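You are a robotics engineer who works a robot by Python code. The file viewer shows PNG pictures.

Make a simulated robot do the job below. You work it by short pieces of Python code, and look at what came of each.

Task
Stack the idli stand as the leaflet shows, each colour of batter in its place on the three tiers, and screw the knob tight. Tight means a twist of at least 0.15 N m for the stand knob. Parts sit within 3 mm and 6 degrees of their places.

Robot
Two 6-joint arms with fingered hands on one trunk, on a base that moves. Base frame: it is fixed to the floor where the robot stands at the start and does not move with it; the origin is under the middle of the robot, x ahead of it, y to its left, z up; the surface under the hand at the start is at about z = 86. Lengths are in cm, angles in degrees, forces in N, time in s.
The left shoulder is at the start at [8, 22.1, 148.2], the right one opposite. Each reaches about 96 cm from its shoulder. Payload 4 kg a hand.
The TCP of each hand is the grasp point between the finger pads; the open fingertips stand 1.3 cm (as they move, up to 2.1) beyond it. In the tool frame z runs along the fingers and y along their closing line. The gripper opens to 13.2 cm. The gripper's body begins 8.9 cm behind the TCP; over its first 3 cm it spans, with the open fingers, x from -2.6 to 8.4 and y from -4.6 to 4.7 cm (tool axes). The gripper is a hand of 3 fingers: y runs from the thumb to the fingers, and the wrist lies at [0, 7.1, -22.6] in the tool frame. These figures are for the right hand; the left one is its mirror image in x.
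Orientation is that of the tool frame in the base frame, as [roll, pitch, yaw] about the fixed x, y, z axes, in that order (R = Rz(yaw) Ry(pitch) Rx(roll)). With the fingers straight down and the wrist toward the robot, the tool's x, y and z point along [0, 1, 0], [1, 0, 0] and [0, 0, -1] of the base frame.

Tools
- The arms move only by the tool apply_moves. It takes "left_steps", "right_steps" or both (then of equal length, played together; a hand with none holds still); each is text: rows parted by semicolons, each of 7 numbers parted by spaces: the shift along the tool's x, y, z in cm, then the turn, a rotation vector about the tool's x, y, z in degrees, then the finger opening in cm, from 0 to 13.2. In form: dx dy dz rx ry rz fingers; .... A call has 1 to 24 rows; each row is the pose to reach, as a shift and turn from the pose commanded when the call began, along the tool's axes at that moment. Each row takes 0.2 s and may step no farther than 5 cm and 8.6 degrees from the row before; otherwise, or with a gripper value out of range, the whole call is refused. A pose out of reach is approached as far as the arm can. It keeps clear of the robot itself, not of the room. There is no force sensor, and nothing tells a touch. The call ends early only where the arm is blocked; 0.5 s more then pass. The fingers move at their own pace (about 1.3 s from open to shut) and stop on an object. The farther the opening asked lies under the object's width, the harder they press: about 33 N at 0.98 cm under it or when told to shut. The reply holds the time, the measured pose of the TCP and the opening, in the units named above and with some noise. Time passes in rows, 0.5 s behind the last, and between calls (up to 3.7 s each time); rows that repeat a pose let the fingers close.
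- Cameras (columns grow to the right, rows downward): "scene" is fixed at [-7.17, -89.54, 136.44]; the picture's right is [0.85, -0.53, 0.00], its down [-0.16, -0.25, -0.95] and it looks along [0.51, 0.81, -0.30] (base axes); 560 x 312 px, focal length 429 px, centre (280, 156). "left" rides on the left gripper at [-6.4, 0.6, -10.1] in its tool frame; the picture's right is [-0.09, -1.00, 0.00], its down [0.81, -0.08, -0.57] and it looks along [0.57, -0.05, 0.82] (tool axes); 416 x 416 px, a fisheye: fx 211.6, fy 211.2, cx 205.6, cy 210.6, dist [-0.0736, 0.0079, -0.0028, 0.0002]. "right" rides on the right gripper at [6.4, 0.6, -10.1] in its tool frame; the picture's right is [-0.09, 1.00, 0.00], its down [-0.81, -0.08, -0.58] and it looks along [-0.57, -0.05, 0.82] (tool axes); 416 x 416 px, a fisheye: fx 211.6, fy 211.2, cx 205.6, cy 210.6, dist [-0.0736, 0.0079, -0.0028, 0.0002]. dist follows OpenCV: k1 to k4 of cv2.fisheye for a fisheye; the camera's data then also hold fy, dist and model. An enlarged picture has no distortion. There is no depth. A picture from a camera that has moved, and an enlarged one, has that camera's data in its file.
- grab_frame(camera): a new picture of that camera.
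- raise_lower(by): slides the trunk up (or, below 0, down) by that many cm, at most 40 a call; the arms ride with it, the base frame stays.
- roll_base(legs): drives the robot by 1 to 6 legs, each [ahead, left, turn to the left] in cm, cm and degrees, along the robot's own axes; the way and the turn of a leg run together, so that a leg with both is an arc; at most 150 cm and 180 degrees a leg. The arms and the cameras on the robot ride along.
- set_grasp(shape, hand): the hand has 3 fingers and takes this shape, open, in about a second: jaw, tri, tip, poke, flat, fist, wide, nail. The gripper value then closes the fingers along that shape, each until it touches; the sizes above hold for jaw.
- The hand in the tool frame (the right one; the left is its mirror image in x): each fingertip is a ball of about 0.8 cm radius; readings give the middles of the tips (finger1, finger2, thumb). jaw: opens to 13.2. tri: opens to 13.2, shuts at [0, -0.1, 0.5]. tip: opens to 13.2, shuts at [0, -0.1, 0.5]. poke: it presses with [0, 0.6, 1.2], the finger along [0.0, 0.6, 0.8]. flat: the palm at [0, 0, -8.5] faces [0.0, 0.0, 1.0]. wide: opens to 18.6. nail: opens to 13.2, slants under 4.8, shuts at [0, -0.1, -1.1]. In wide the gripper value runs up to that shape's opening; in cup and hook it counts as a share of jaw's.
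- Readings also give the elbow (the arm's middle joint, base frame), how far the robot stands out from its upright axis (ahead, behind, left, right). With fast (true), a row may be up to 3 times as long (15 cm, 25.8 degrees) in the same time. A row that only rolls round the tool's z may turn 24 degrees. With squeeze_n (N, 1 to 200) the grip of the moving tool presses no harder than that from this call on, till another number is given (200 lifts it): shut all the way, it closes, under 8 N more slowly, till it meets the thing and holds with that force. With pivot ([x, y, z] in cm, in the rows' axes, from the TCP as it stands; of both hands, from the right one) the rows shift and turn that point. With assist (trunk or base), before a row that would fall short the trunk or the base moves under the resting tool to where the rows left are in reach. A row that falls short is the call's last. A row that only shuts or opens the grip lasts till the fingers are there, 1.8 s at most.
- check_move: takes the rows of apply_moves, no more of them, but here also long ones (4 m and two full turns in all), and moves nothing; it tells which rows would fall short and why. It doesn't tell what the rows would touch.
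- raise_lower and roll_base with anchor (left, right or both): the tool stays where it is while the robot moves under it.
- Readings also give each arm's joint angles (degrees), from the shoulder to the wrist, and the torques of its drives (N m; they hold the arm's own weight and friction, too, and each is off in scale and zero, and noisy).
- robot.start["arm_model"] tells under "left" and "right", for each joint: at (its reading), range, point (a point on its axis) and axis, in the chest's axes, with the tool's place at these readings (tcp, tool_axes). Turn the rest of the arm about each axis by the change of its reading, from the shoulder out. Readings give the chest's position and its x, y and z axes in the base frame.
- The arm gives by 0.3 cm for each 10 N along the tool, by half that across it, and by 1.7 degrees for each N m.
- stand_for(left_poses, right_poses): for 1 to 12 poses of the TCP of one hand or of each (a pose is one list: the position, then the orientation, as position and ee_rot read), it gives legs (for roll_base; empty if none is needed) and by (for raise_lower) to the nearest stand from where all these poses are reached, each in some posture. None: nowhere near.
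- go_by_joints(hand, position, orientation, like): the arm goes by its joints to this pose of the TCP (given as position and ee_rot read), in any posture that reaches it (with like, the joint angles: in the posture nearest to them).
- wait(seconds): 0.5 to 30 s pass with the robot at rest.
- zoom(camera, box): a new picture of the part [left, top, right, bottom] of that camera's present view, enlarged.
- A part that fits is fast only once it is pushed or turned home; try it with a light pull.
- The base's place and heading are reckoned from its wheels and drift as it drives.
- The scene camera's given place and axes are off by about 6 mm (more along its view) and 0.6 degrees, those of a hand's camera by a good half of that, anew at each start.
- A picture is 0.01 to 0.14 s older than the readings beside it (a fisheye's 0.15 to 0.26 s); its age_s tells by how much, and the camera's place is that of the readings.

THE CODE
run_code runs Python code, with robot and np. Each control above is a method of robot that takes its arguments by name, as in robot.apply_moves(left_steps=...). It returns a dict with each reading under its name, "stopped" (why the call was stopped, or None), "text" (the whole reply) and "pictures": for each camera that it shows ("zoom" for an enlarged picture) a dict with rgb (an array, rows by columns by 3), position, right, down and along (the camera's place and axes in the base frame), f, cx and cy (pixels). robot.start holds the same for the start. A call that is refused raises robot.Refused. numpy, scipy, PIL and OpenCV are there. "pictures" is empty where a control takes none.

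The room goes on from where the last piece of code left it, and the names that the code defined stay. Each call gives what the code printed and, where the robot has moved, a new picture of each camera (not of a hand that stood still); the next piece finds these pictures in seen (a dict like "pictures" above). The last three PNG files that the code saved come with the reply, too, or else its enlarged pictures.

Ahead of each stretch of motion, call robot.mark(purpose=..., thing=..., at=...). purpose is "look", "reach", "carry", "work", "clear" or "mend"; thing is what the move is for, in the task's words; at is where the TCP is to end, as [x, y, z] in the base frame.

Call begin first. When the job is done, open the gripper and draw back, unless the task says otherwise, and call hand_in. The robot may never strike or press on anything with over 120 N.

Request:
begin()

```text
The code runs in /workdir/runs/start0.
t: 0.0
left_position: [72.9, 22.16, 98.64]
left_ee_rot: [151.3, -0.1, 90.0]
left_grip_width: 13.2
left_shape: jaw
left_fingertips: [[-1.22, 7.39, 0.52], [1.22, 7.39, 0.5], [0.07, -7.6, 0.4]]
left_joint angles: [0.0, 36.6, 0.0, 62.8, 0.0, -110.6, 0.0]
left_joint torques: [-0.31, 19.94, 0.38, 8.05, 0.17, -0.03, 0.02]
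left_elbow: [33.33, 21.96, 120.57]
right_position: [67.72, -13.4, 98.51]
right_ee_rot: [-179.9, 0.0, 90.0]
right_grip_width: 13.2
right_shape: jaw
right_fingertips: [[1.17, 7.4, 0.47], [-1.14, 7.41, 0.57], [0.05, -7.49, 0.42]]
right_joint angles: [-7.4, 61.3, 0.0, 14.4, 5.2, -115.3, 8.0]
right_joint torques: [-0.41, 29.05, -0.11, 8.57, 0.19, -0.42, -0.2]
right_elbow: [42.32, -17.78, 133.6]
trunk travel left (down, up): [-73.4, 10.6]
robot x, y, heading: [0.15, 0.29, -0.2]
stands out: [80.7, 29.0, 29.3, 30.1]
chest position: [0.68, 0.03, 148.09]
chest axes: [[1.0, 0.0, -0.0039], [0.0, 1.0, -0.0003], [0.0039, 0.0003, 1.0]]
at 0 s; pictures: scene, right, left
```

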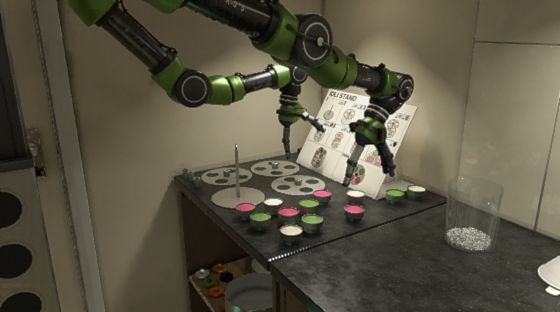

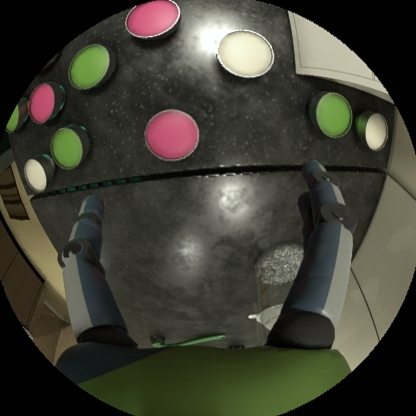

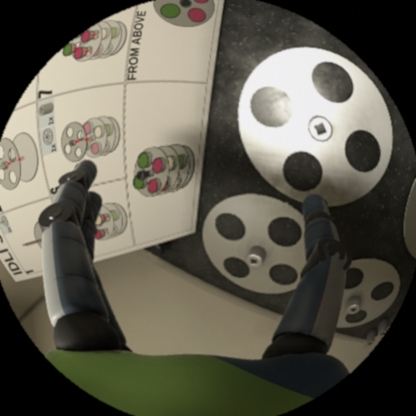

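```python
from PIL import Image
import json
print(robot.start.keys())
print(robot.start['arm_model'])
def save(p,name):
    Image.fromarray(p['rgb']).save(name)
def Z(cam,box,name=None):
    r=robot.zoom(camera=cam,box=box)
    p=r['pictures']['zoom']
    if name: save(p,name)
    return p
z1=Z('scene',[290,80,430,200],'a.png')
z2=Z('scene',[170,135,340,245],'b.png')
z3=Z('scene',[280,165,450,245],'c.png')
print({k:(v if k!='rgb' else v.shape) for k,v in z1.items()})
print({k:(v if k!='rgb' else v.shape) for k,v in robot.start['pictures']['left'].items()})
```

```text
dict_keys(['stopped', 'text', 't', 'left_position', 'left_ee_rot', 'left_grip_width', 'left_shape', 'left_fingertips', 'left_joint angles', 'left_joint torques', 'left_elbow', 'right_position', 'right_ee_rot', 'right_grip_width', 'right_shape', 'right_fingertips', 'right_joint angles', 'right_joint torques', 'right_elbow', 'trunk travel left (down, up)', 'robot x, y, heading', 'stands out', 'chest position', 'chest axes', 'pictures', 'arm_model'])
{'left': {'at': [0.0, 36.61, 0.0, 62.85, 0.0, -110.64, 0.0], 'range': [[-107.0, 107.0], [-66.0, 124.0], [0.0, 0.0], [2.0, 147.0], [-164.0, 164.0], [-115.0, 115.0], [-172.0, 172.0]], 'point': [[7.37, 22.04, 10.41], [7.41, 22.04, 0.05], [14.16, 22.05, -8.95], [32.93, 22.05, -27.69], [44.36, 22.05, -29.59], [67.29, 22.05, -25.67], [65.96, 22.05, -32.54]], 'axis': [[-0.0039, -0.0003, 1.0], [0.0, -1.0, -0.0003], [0.0, 0.0, 0.0], [0.0, -1.0, -0.0003], [-0.9857, 0.0, -0.1683], [0.0, -1.0, -0.0003], [0.19, -0.0003, 0.9818]], 'slides': [False, False, False, False, False, False, False], 'tcp': [72.06, 22.06, -48.83], 'tool_axes': [[0.0, 1.0, 0.0003], [0.8742, -0.0001, 0.4855], [0.4855, 0.0003, -0.8742]]}, 'right': {'at': [-7.42, 61.29, 0.0, 14.45, 5.24, -115.29, 7.95], 'range':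 [[-107.0, 107.0], [-66.0, 124.0], [0.0, 0.0], [2.0, 147.0], [-164.0, 164.0], [-115.0, 115.0], [-172.0, 172.0]], 'point': [[7.37, -22.13, 10.4], [7.41, -22.12, 0.04], [17.22, -20.85, -5.33], [41.89, -17.64, -14.51], [51.51, -16.39, -20.85], [73.88, -13.48, -26.49], [69.42, -13.48, -31.88]], 'axis': [[0.0039, 0.0003, -1.0], [0.1291, -0.9916, 0.0002], [0.0, 0.0, 0.0], [0.1291, -0.9916, 0.0002], [0.962, 0.1252, -0.2425], [0.1066, -0.9904, -0.0884], [-0.6381, 0.0001, -0.7699]], 'slides': [False, False, False, False, False, False, False], 'tcp': [66.95, -13.47, -49.09], 'tool_axes': [[0.0, 1.0, 0.0001], [1.0, 0.0, 0.006], [0.006, 0.0001, -1.0]]}}
{'position': array([ -7.17, -89.54, 136.44]), 'right': array([ 0.8451, -0.5347,  0.    ]), 'down': array([-0.1609, -0.2544, -0.9536]), 'along': array([ 0.5099,  0.8059, -0.301 ]), 'f': 1114.4, 'cx': 72.0, 'cy': 197.6, 'age_s': 0.034, 'rgb': (312, 560, 3)}
{'position': array([ 68.45,  15.78, 107.79]), 'right': array([-0.8748, -0.0914, -0.4758]), 'down': array([-0.34  ,  0.8154,  0.4686]), 'along': array([ 0.3451,  0.5718, -0.7444]), 'f': 211.6, 'cx': 205.6, 'cy': 210.6, 'fy': 211.2, 'dist': array([-0.0736,  0.0079, -0.0028,  0.0002]), 'model': 'fisheye', 'age_s': 0.251, 'rgb': (416, 416, 3)}
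at 0 s; pictures: a.png, b.png, c.png
```

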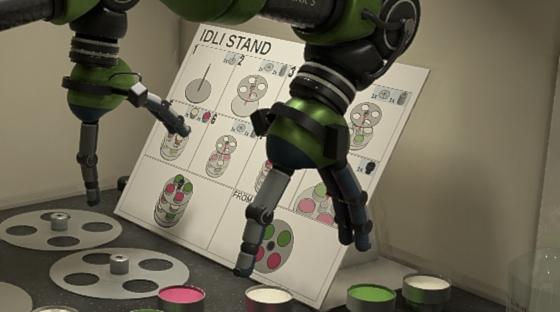

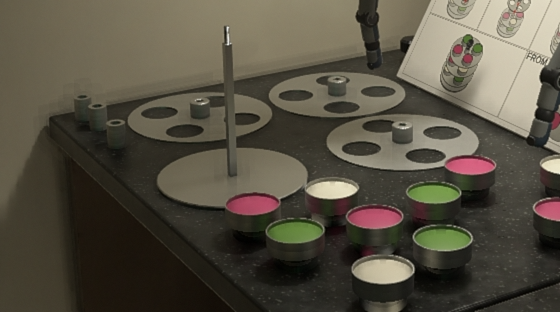

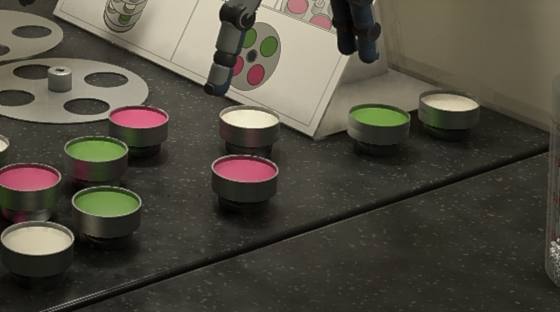

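```python
def big(p,name,s=2):
    im=Image.fromarray(p['rgb']); im=im.resize((im.width*s,im.height*s),Image.LANCZOS); im.save(name)
big(Z('scene',[315,85,395,130]),'a.png')
big(Z('left',[0,0,230,230]),'b.png')
big(Z('scene',[300,115,390,175]),'c.png')
```

```text
at 0 s; pictures: a.png, b.png, c.png
```

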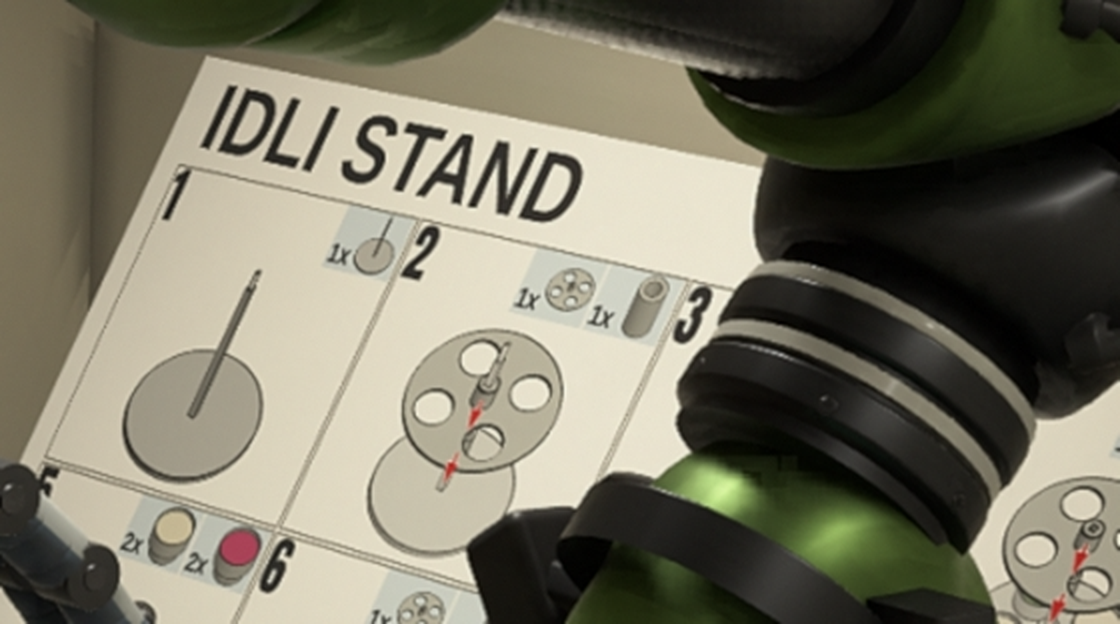

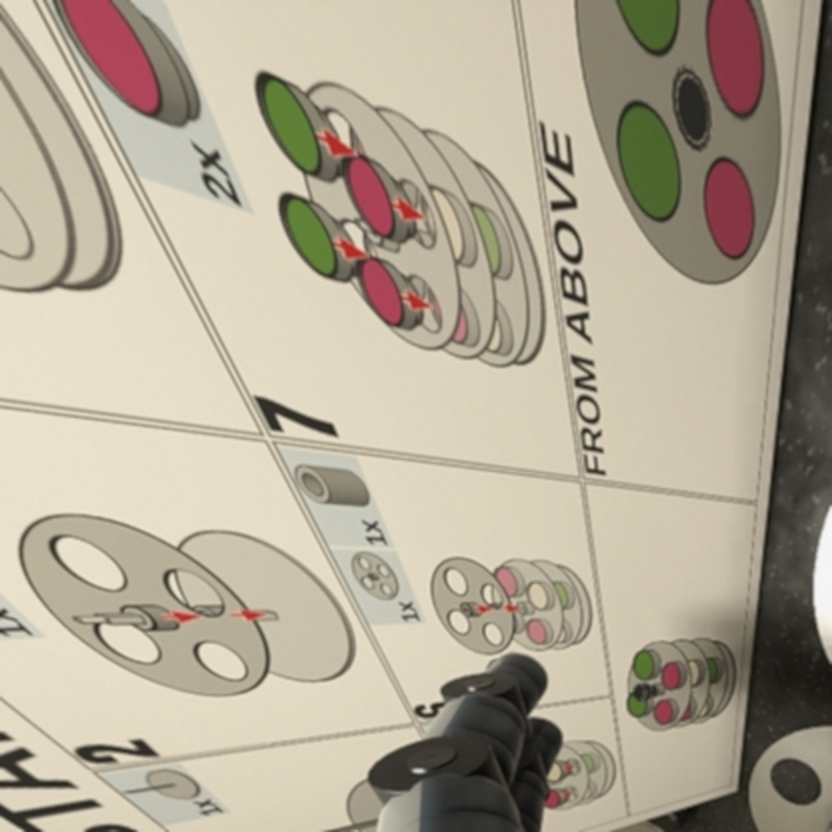

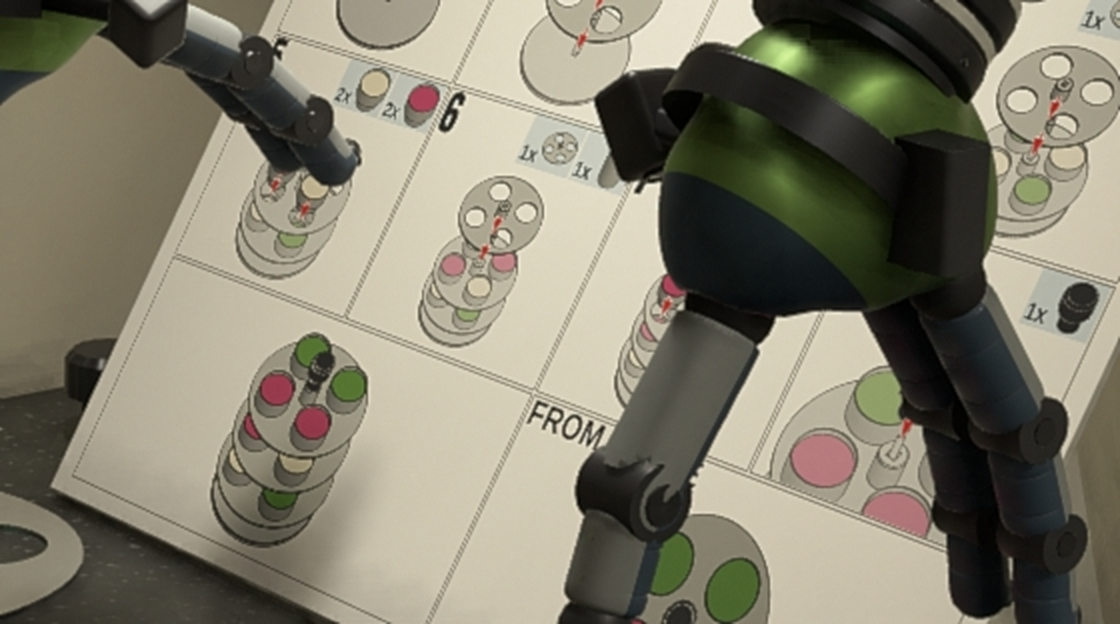

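```python
big(Z('scene',[368,95,418,135]),'a.png')
big(Z('scene',[312,118,358,148]),'b.png')
big(Z('scene',[300,140,345,172]),'c.png')
```

```text
at 0 s; pictures: a.png, b.png, c.png
```

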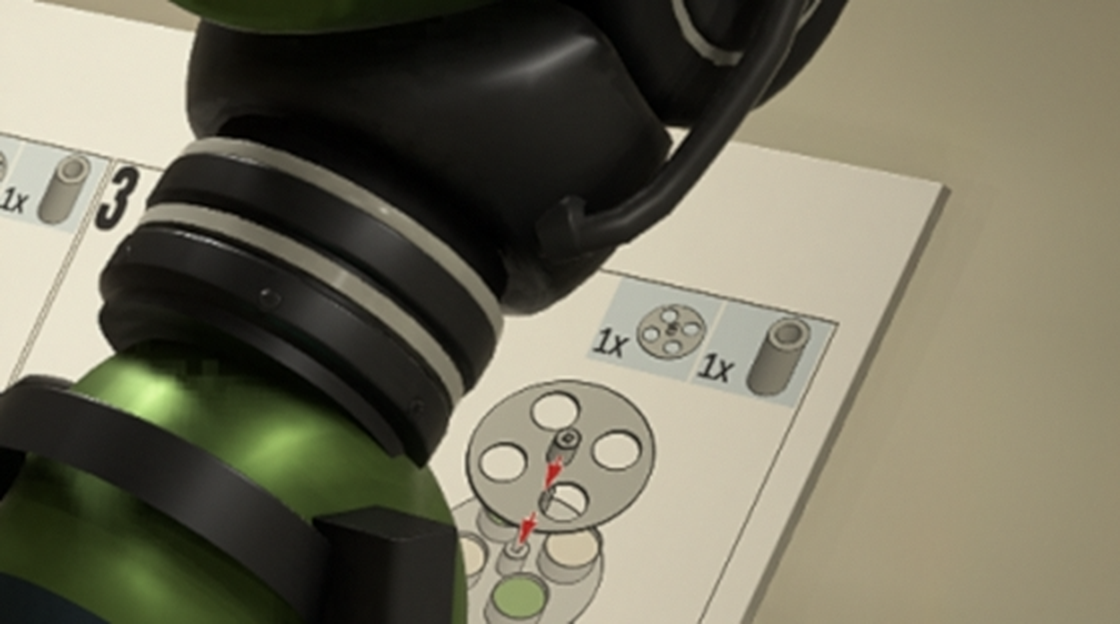

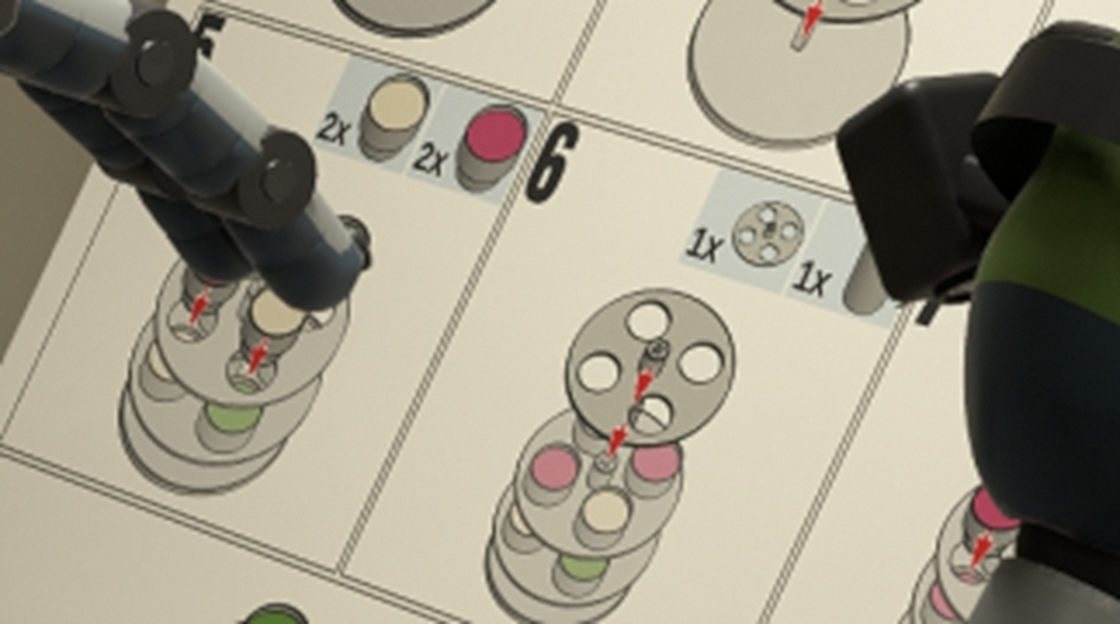

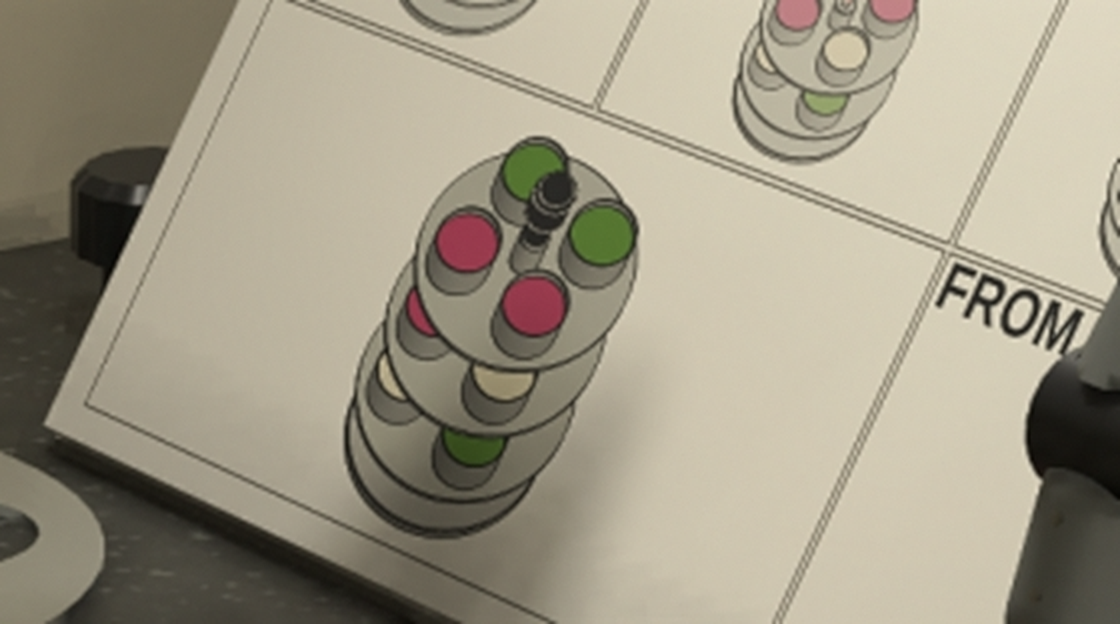

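```python
def bigrot(p,name,s=2,rot=-90):
    im=Image.fromarray(p['rgb']); im=im.resize((im.width*s,im.height*s),Image.LANCZOS).rotate(rot,expand=True); im.save(name)
bigrot(Z('left',[55,0,145,80]),'a.png')
bigrot(Z('left',[45,95,135,185]),'b.png')
bigrot(Z('left',[120,125,210,215]),'c.png')
```

```text
at 0 s; pictures: a.png, b.png, c.png
```

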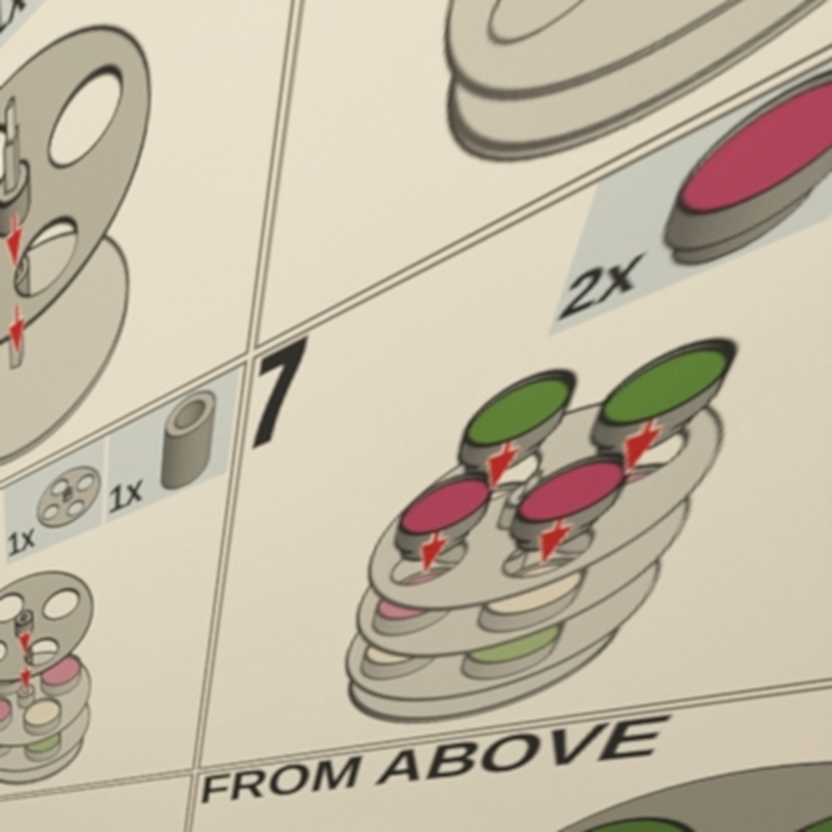

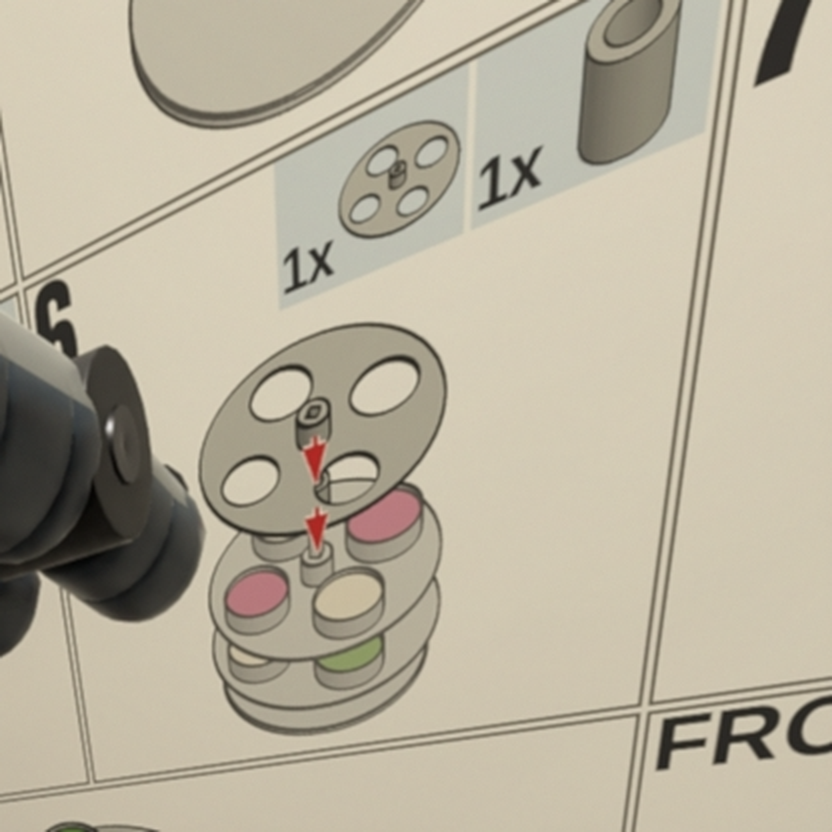

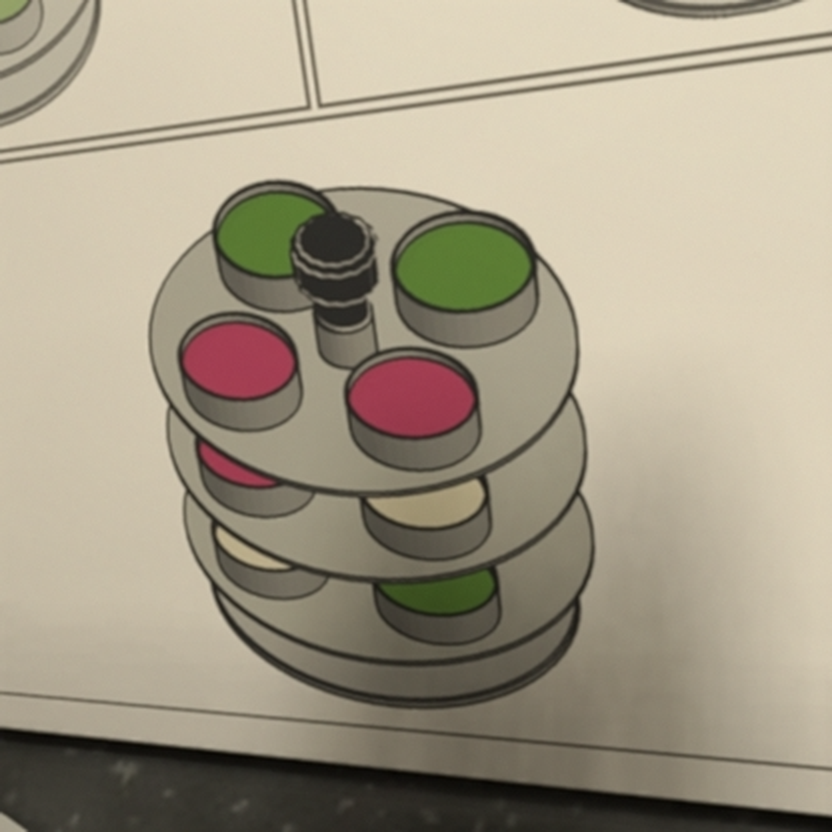

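```python
zs={}
zs['stand']=Z('scene',[190,140,310,210]); big(zs['stand'],'a.png')
zs['sleeves']=Z('scene',[175,158,235,192]); big(zs['sleeves'],'b.png')
zs['rod']=Z('scene',[210,140,270,174]); big(zs['rod'],'c.png')
for k in zs: print(k,{a:(b if a!='rgb' else b.shape) for a,b in zs[k].items() if a in('f','cx','cy','rgb')})
```

```text
stand {'f': 1910.4, 'cx': 413.7, 'cy': 71.3, 'rgb': (312, 560, 3)}
sleeves {'f': 3933.1, 'cx': 968.2, 'cy': -18.4, 'rgb': (312, 560, 3)}
rod {'f': 3933.1, 'cx': 647.1, 'cy': 146.8, 'rgb': (312, 560, 3)}
at 0 s; pictures: a.png, b.png, c.png
```

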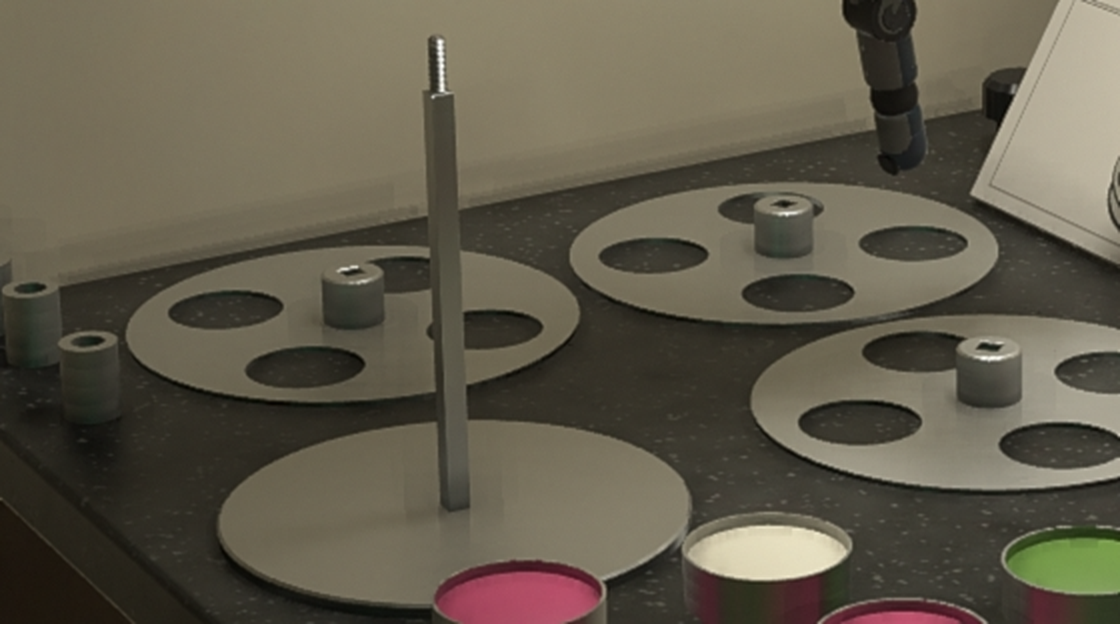

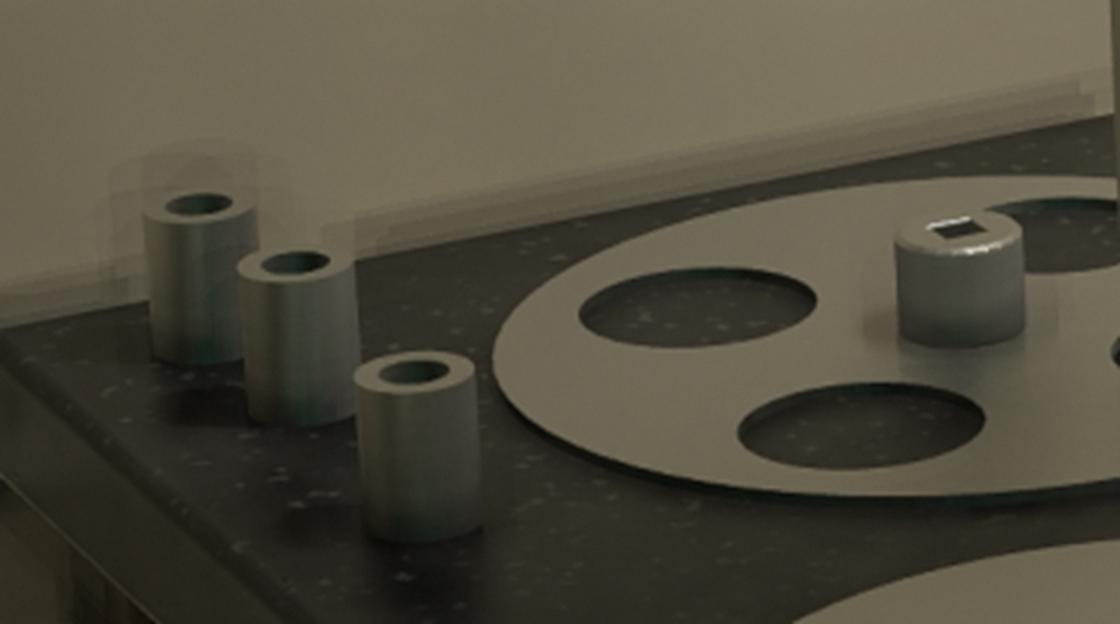

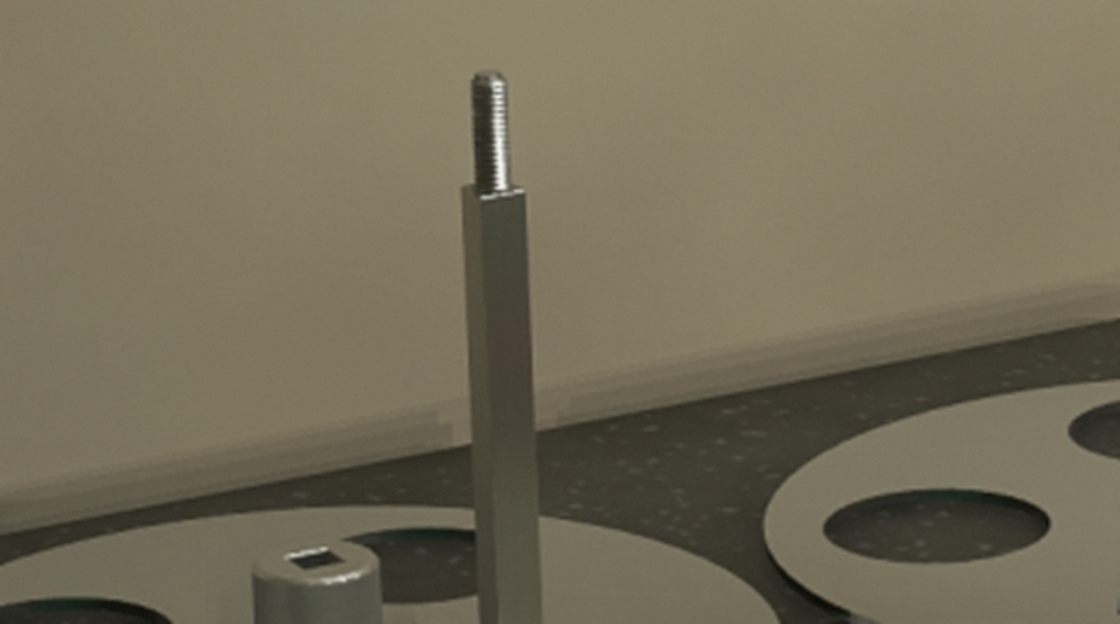

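```python
zs['l1']=Z('left',[230,35,405,210]); big(zs['l1'],'a.png')
zs['l2']=Z('left',[190,185,330,305]); big(zs['l2'],'b.png')
zs['l3']=Z('left',[315,245,415,355]); big(zs['l3'],'c.png')
for k in ['l1','l2','l3']: print(k,{a:(b if a!='rgb' else b.shape) for a,b in zs[k].items()})
```

```text
l1 {'position': array([ 68.45,  15.78, 107.79]), 'right': array([-0.8748, -0.0914, -0.4758]), 'down': array([-0.34  ,  0.8154,  0.4686]), 'along': array([ 0.3451,  0.5718, -0.7444]), 'f': 194.2, 'cx': -0.7, 'cy': 416.3, 'age_s': 0.251, 'rgb': (416, 416, 3)}
l2 {'position': array([ 68.45,  15.78, 107.79]), 'right': array([-0.8748, -0.0914, -0.4758]), 'down': array([-0.34  ,  0.8154,  0.4686]), 'along': array([ 0.3451,  0.5718, -0.7444]), 'f': 487.6, 'cx': 39.2, 'cy': 99.4, 'age_s': 0.251, 'rgb': (416, 416, 3)}
l3 {'position': array([ 68.45,  15.78, 107.79]), 'right': array([-0.8748, -0.0914, -0.4758]), 'down': array([-0.34  ,  0.8154,  0.4686]), 'along': array([ 0.3451,  0.5718, -0.7444]), 'f': 212.4, 'cx': -39.7, 'cy': -39.7, 'age_s': 0.251, 'rgb': (416, 416, 3)}
at 0 s; pictures: a.png, b.png, c.png
```

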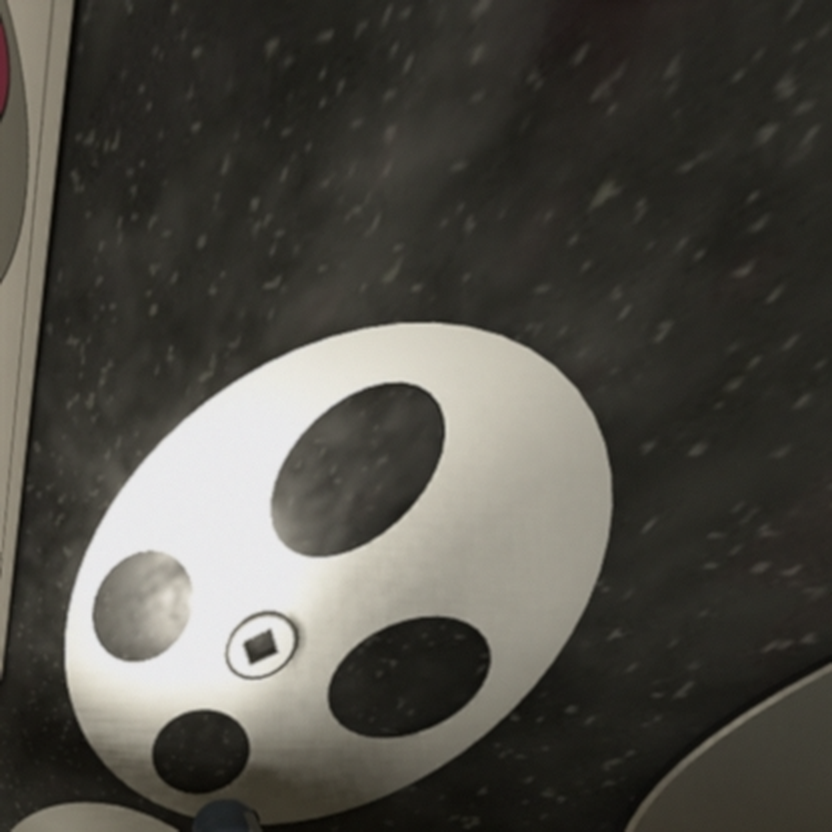

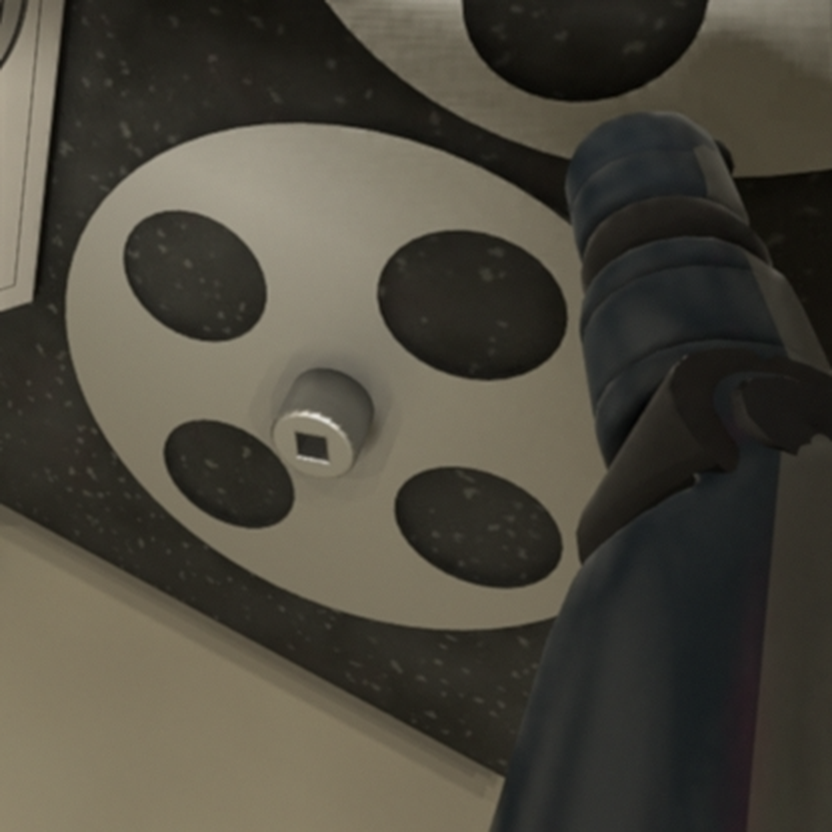

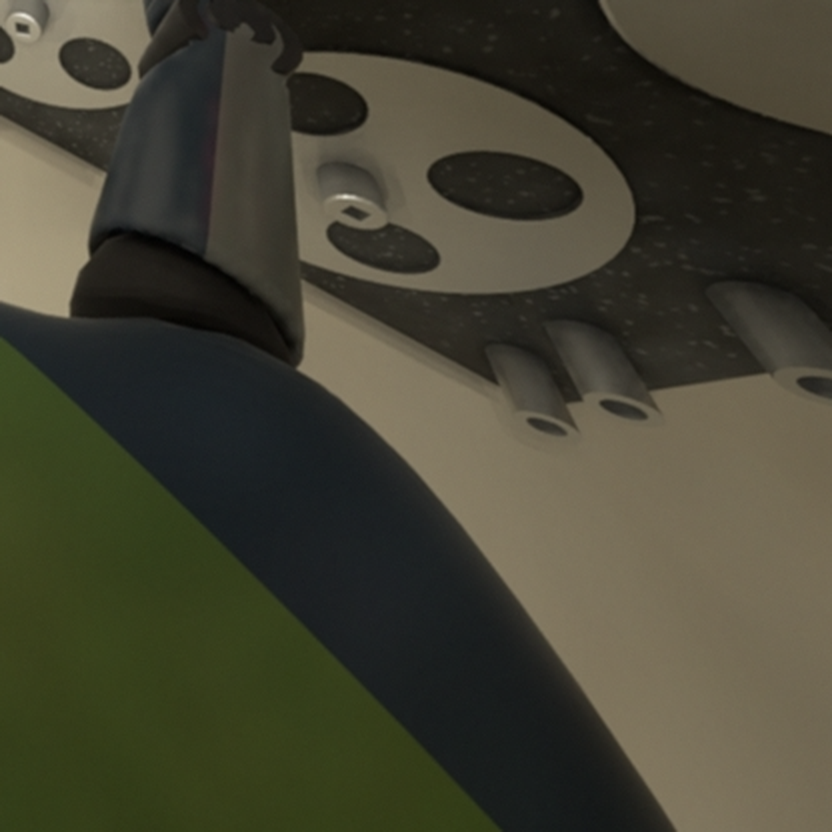

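```python
import cv2
from scipy.spatial.transform import Rotation as Rot
from scipy.optimize import least_squares
np.set_printoptions(precision=2,suppress=True,linewidth=150)
def camR(p):
    M=np.array([p['right'],p['down'],p['along']],float).T
    u,s,vt=np.linalg.svd(M); return u@vt
def proj(p,X):
    X=np.asarray(X,float); c=(X-p['position'])@camR(p)
    if p.get('model')=='fisheye':
        r=np.hypot(c[...,0],c[...,1]); th=np.arctan2(r,c[...,2]); k=p['dist']
        td=th*(1+k[0]*th**2+k[1]*th**4+k[2]*th**6+k[3]*th**8)
        s=td/np.maximum(r,1e-9)
        return np.stack([p['f']*c[...,0]*s+p['cx'],p['fy']*c[...,1]*s+p['cy']],-1)
    return np.stack([p['f']*c[...,0]/c[...,2]+p['cx'],p['f']*c[...,1]/c[...,2]+p['cy']],-1)
def ray(p,uv):
    uv=np.asarray(uv,float)
    if p.get('model')=='fisheye':
        x=(uv[...,0]-p['cx'])/p['f']; y=(uv[...,1]-p['cy'])/p['fy']; td=np.hypot(x,y); th=td.copy(); k=p['dist']
        for i in range(20): th=td/(1+k[0]*th**2+k[1]*th**4+k[2]*th**6+k[3]*th**8)
        s=np.sin(th)/np.maximum(td,1e-9); d=np.stack([x*s,y*s,np.cos(th)],-1)
    else:
        d=np.stack([(uv[...,0]-p['cx'])/p['f'],(uv[...,1]-p['cy'])/p['f'],np.ones(uv.shape[:-1])],-1)
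        d/=np.linalg.norm(d,axis=-1,keepdims=True)
    return d@camR(p).T
def onz(p,uv,z):
    d=ray(p,uv); t=(z-p['position'][2])/d[...,2]; return p['position']+d*t[...,None]
def tri(obs):
    A=np.zeros((3,3));b=np.zeros(3)
    for p,uv in obs:
        d=ray(p,uv); M=np.eye(3)-np.outer(d,d); A+=M; b+=M@p['position']
    X=np.linalg.solve(A,b)
    return X,[round(float(np.linalg.norm(np.cross(X-p['position'],ray(p,uv)))),2) for p,uv in obs]
def ortho(p,x0,x1,y0,y1,z,s=12,grid=5):
    # top view: up = +x, left = +y
    xs=np.arange(x1,x0,-1/s); ys=np.arange(y1,y0,-1/s)
    Yg,Xg=np.meshgrid(ys,xs); P=np.stack([Xg,Yg,np.full_like(Xg,z)],-1)
    uv=proj(p,P).astype(np.float32)
    im=cv2.remap(p['rgb'],uv[...,0],uv[...,1],cv2.INTER_CUBIC).copy()
    if grid:
        for x in np.arange(np.ceil(x0/grid)*grid,x1,grid):
            r=int((x1-x)*s); cv2.line(im,(0,r),(8,r),(255,255,0),1); cv2.putText(im,'%g'%x,(10,r+4),0,0.4,(255,255,0),1)
            for y in np.arange(np.ceil(y0/grid)*grid,y1,grid):
                cv2.circle(im,(int((y1-y)*s),r),1,(255,255,0),-1)
        for y in np.arange(np.ceil(y0/grid)*grid,y1,grid):
            c=int((y1-y)*s); cv2.putText(im,'%g'%y,(c-6,12),0,0.4,(255,255,0),1)
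    return im
S0=robot.start['pictures']
st=zs['stand']
def h(u,v): return np.array([u/2-0.25,v/2-0.25])
print('hubA top',tri([(st,h(988,348)),(zs['l1'],h(261,645))]))
print('hubB top',tri([(st,h(783,205)),(zs['l2'],h(312,446))]))
print('hubC top',tri([(st,h(352,272)),(zs['l3'],h(355,212))]))
print('sl1 top',tri([(zs['sleeves'],h(200,205)),(zs['l3'],h(547,427))]))
print('sl2 top',tri([(zs['sleeves'],h(296,263)),(zs['l3'],h(623,409))]))
print('sl3 top',tri([(zs['sleeves'],h(415,372)),(zs['l3'],h(826,387))]))
print('rod foot',onz(st,h(455,506),86.5))
for n,uv in dict(p1=(245,207.5),p2=(289,212),p3=(322,194),p4=(354,209),g1=(260,216.5),g2=(309.5,203),g3=(312,219),g4=(395,192.5),c1=(272,202),c2=(291.5,230),c3=(356,194),c4=(416,189)).items():
    print(n,onz(S0['scene'],uv,89.5))
Image.fromarray(ortho(S0['left'],30,110,-10,60,86.3)).save('a.png')
Image.fromarray(ortho(S0['right'],30,110,-35,35,89.5)).save('b.png')
zs['all']=Z('scene',[170,125,450,280])
Image.fromarray(ortho(zs['all'],30,110,-35,60,86.3,s=10)).save('c.png')
```

```text
hubA top (array([67.3 , 17.51, 87.52]), [0.13, 0.13])
hubB top (array([69.99, 36.29, 87.39]), [0.3, 0.3])
hubC top (array([51.59, 38.14, 87.64]), [0.44, 0.44])
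sl1 top (array([39.65, 45.73, 88.27]), [0.57, 0.57])
sl2 top (array([39.95, 41.61, 88.27]), [0.54, 0.54])
sl3 top (array([39.59, 35.04, 88.26]), [0.53, 0.53])
rod foot [45.39 16.81 86.5 ]
p1 [40.44  2.96 89.5 ]
p2 [48.7  -5.56 89.5 ]
p3 [63.25 -0.55 89.5 ]
p4 [ 64.08 -13.11  89.5 ]
g1 [41.08 -3.88 89.5 ]
g2 [56.53 -3.76 89.5 ]
g3 [ 51.28 -12.02  89.5 ]
g4 [ 81.61 -10.85  89.5 ]
c1 [48.32  2.23 89.5 ]
c2 [ 43.71 -14.18  89.5 ]
c3 [71.41 -5.72 89.5 ]
c4 [ 88.82 -12.24  89.5 ]
at 0 s; pictures: a.png, b.png, c.png
```

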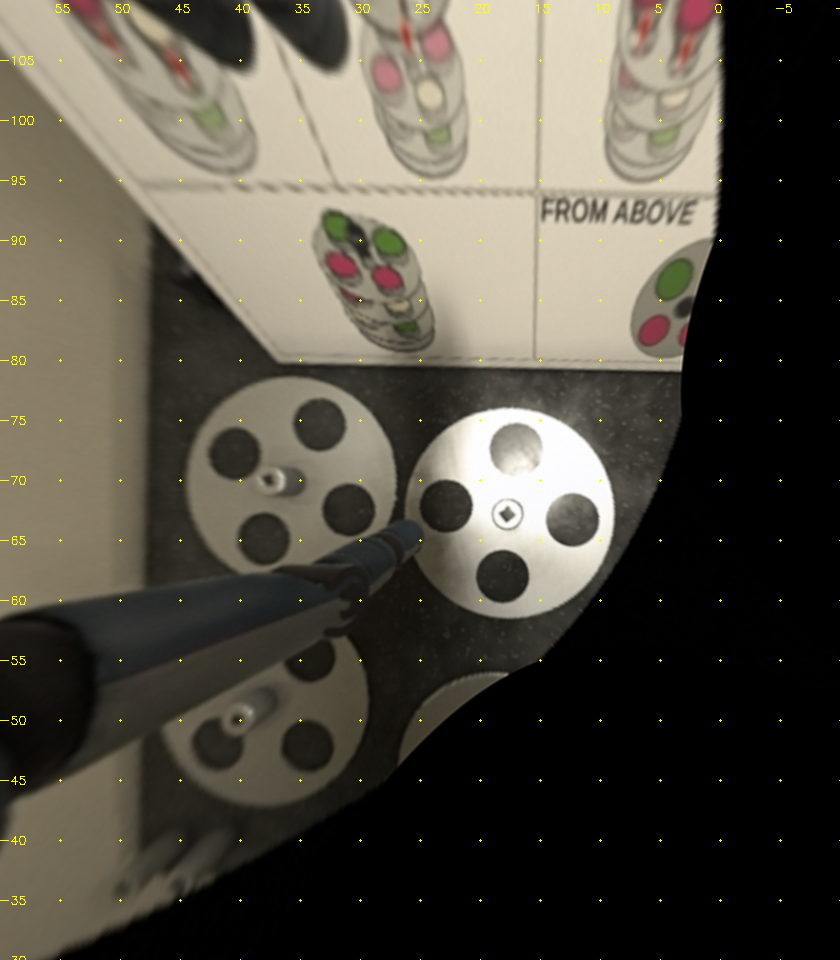

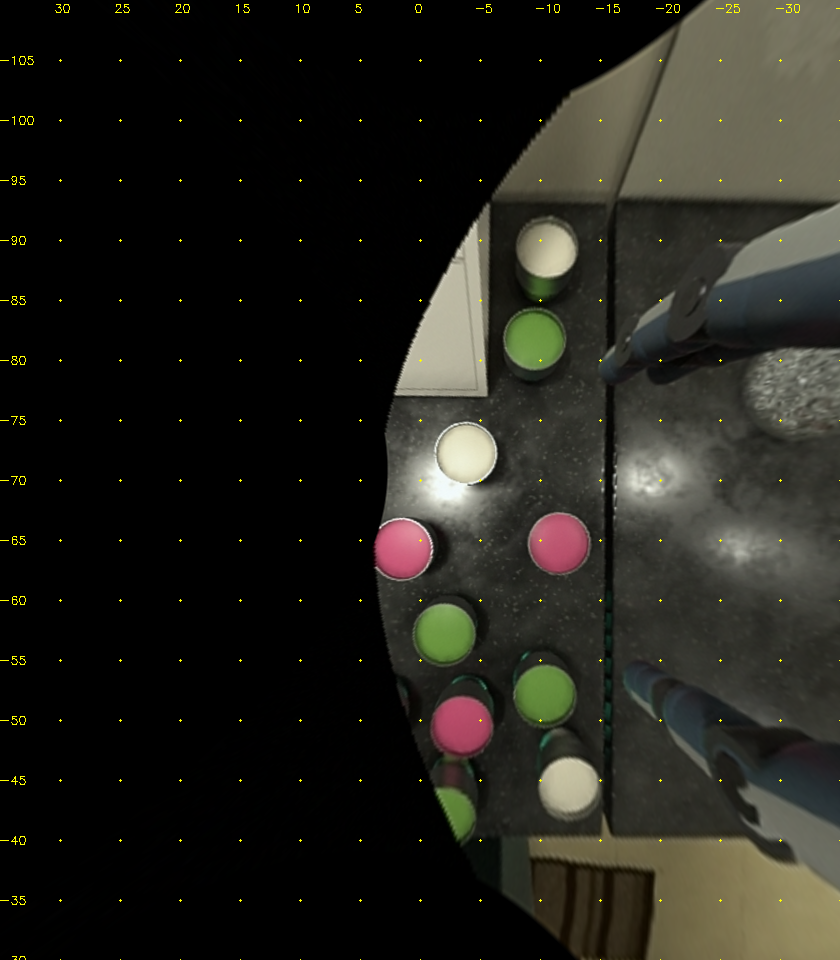

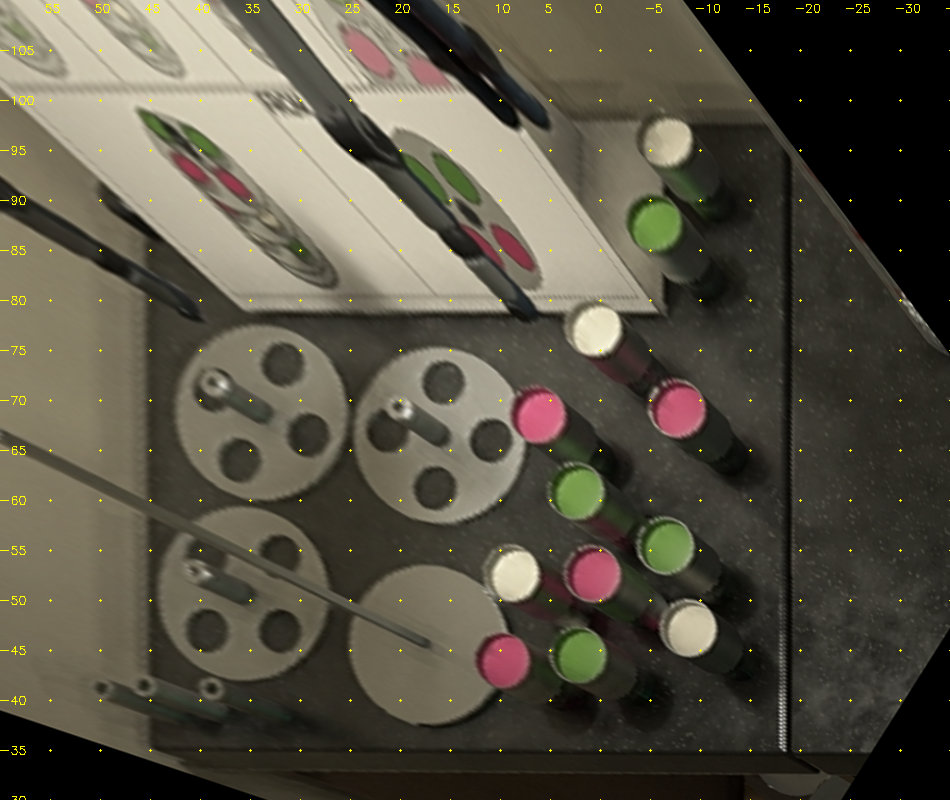

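```python
rs=[robot.grab_frame(camera='left') for i in range(6)]
print(rs[0].keys()); print(rs[0]['text'])
for r in rs: print(r['pictures']['left']['position'],r['pictures']['left']['along'].round(4).tolist(),r.get('left_position'),r.get('left_ee_rot'))
zs['knob']=Z('scene',[280,140,320,163]); big(zs['knob'],'a.png')
zs['cups1']=Z('scene',[230,192,323,244]); big(zs['cups1'],'b.png')
zs['lk']=Z('left',[125,220,195,290]); big(zs['lk'],'c.png')
```

```text
dict_keys(['stopped', 'text', 'taken', 'pictures'])
taken
[ 68.45  15.78 107.79] [0.3451, 0.5718, -0.7444] None None
[ 68.45  15.78 107.79] [0.3451, 0.5718, -0.7444] None None
[ 68.45  15.78 107.79] [0.3451, 0.5718, -0.7444] None None
[ 68.45  15.78 107.79] [0.3451, 0.5718, -0.7444] None None
[ 68.45  15.78 107.79] [0.3451, 0.5718, -0.7444] None None
[ 68.45  15.78 107.79] [0.3451, 0.5718, -0.7444] None None
at 0 s; pictures: a.png, b.png, c.png
```

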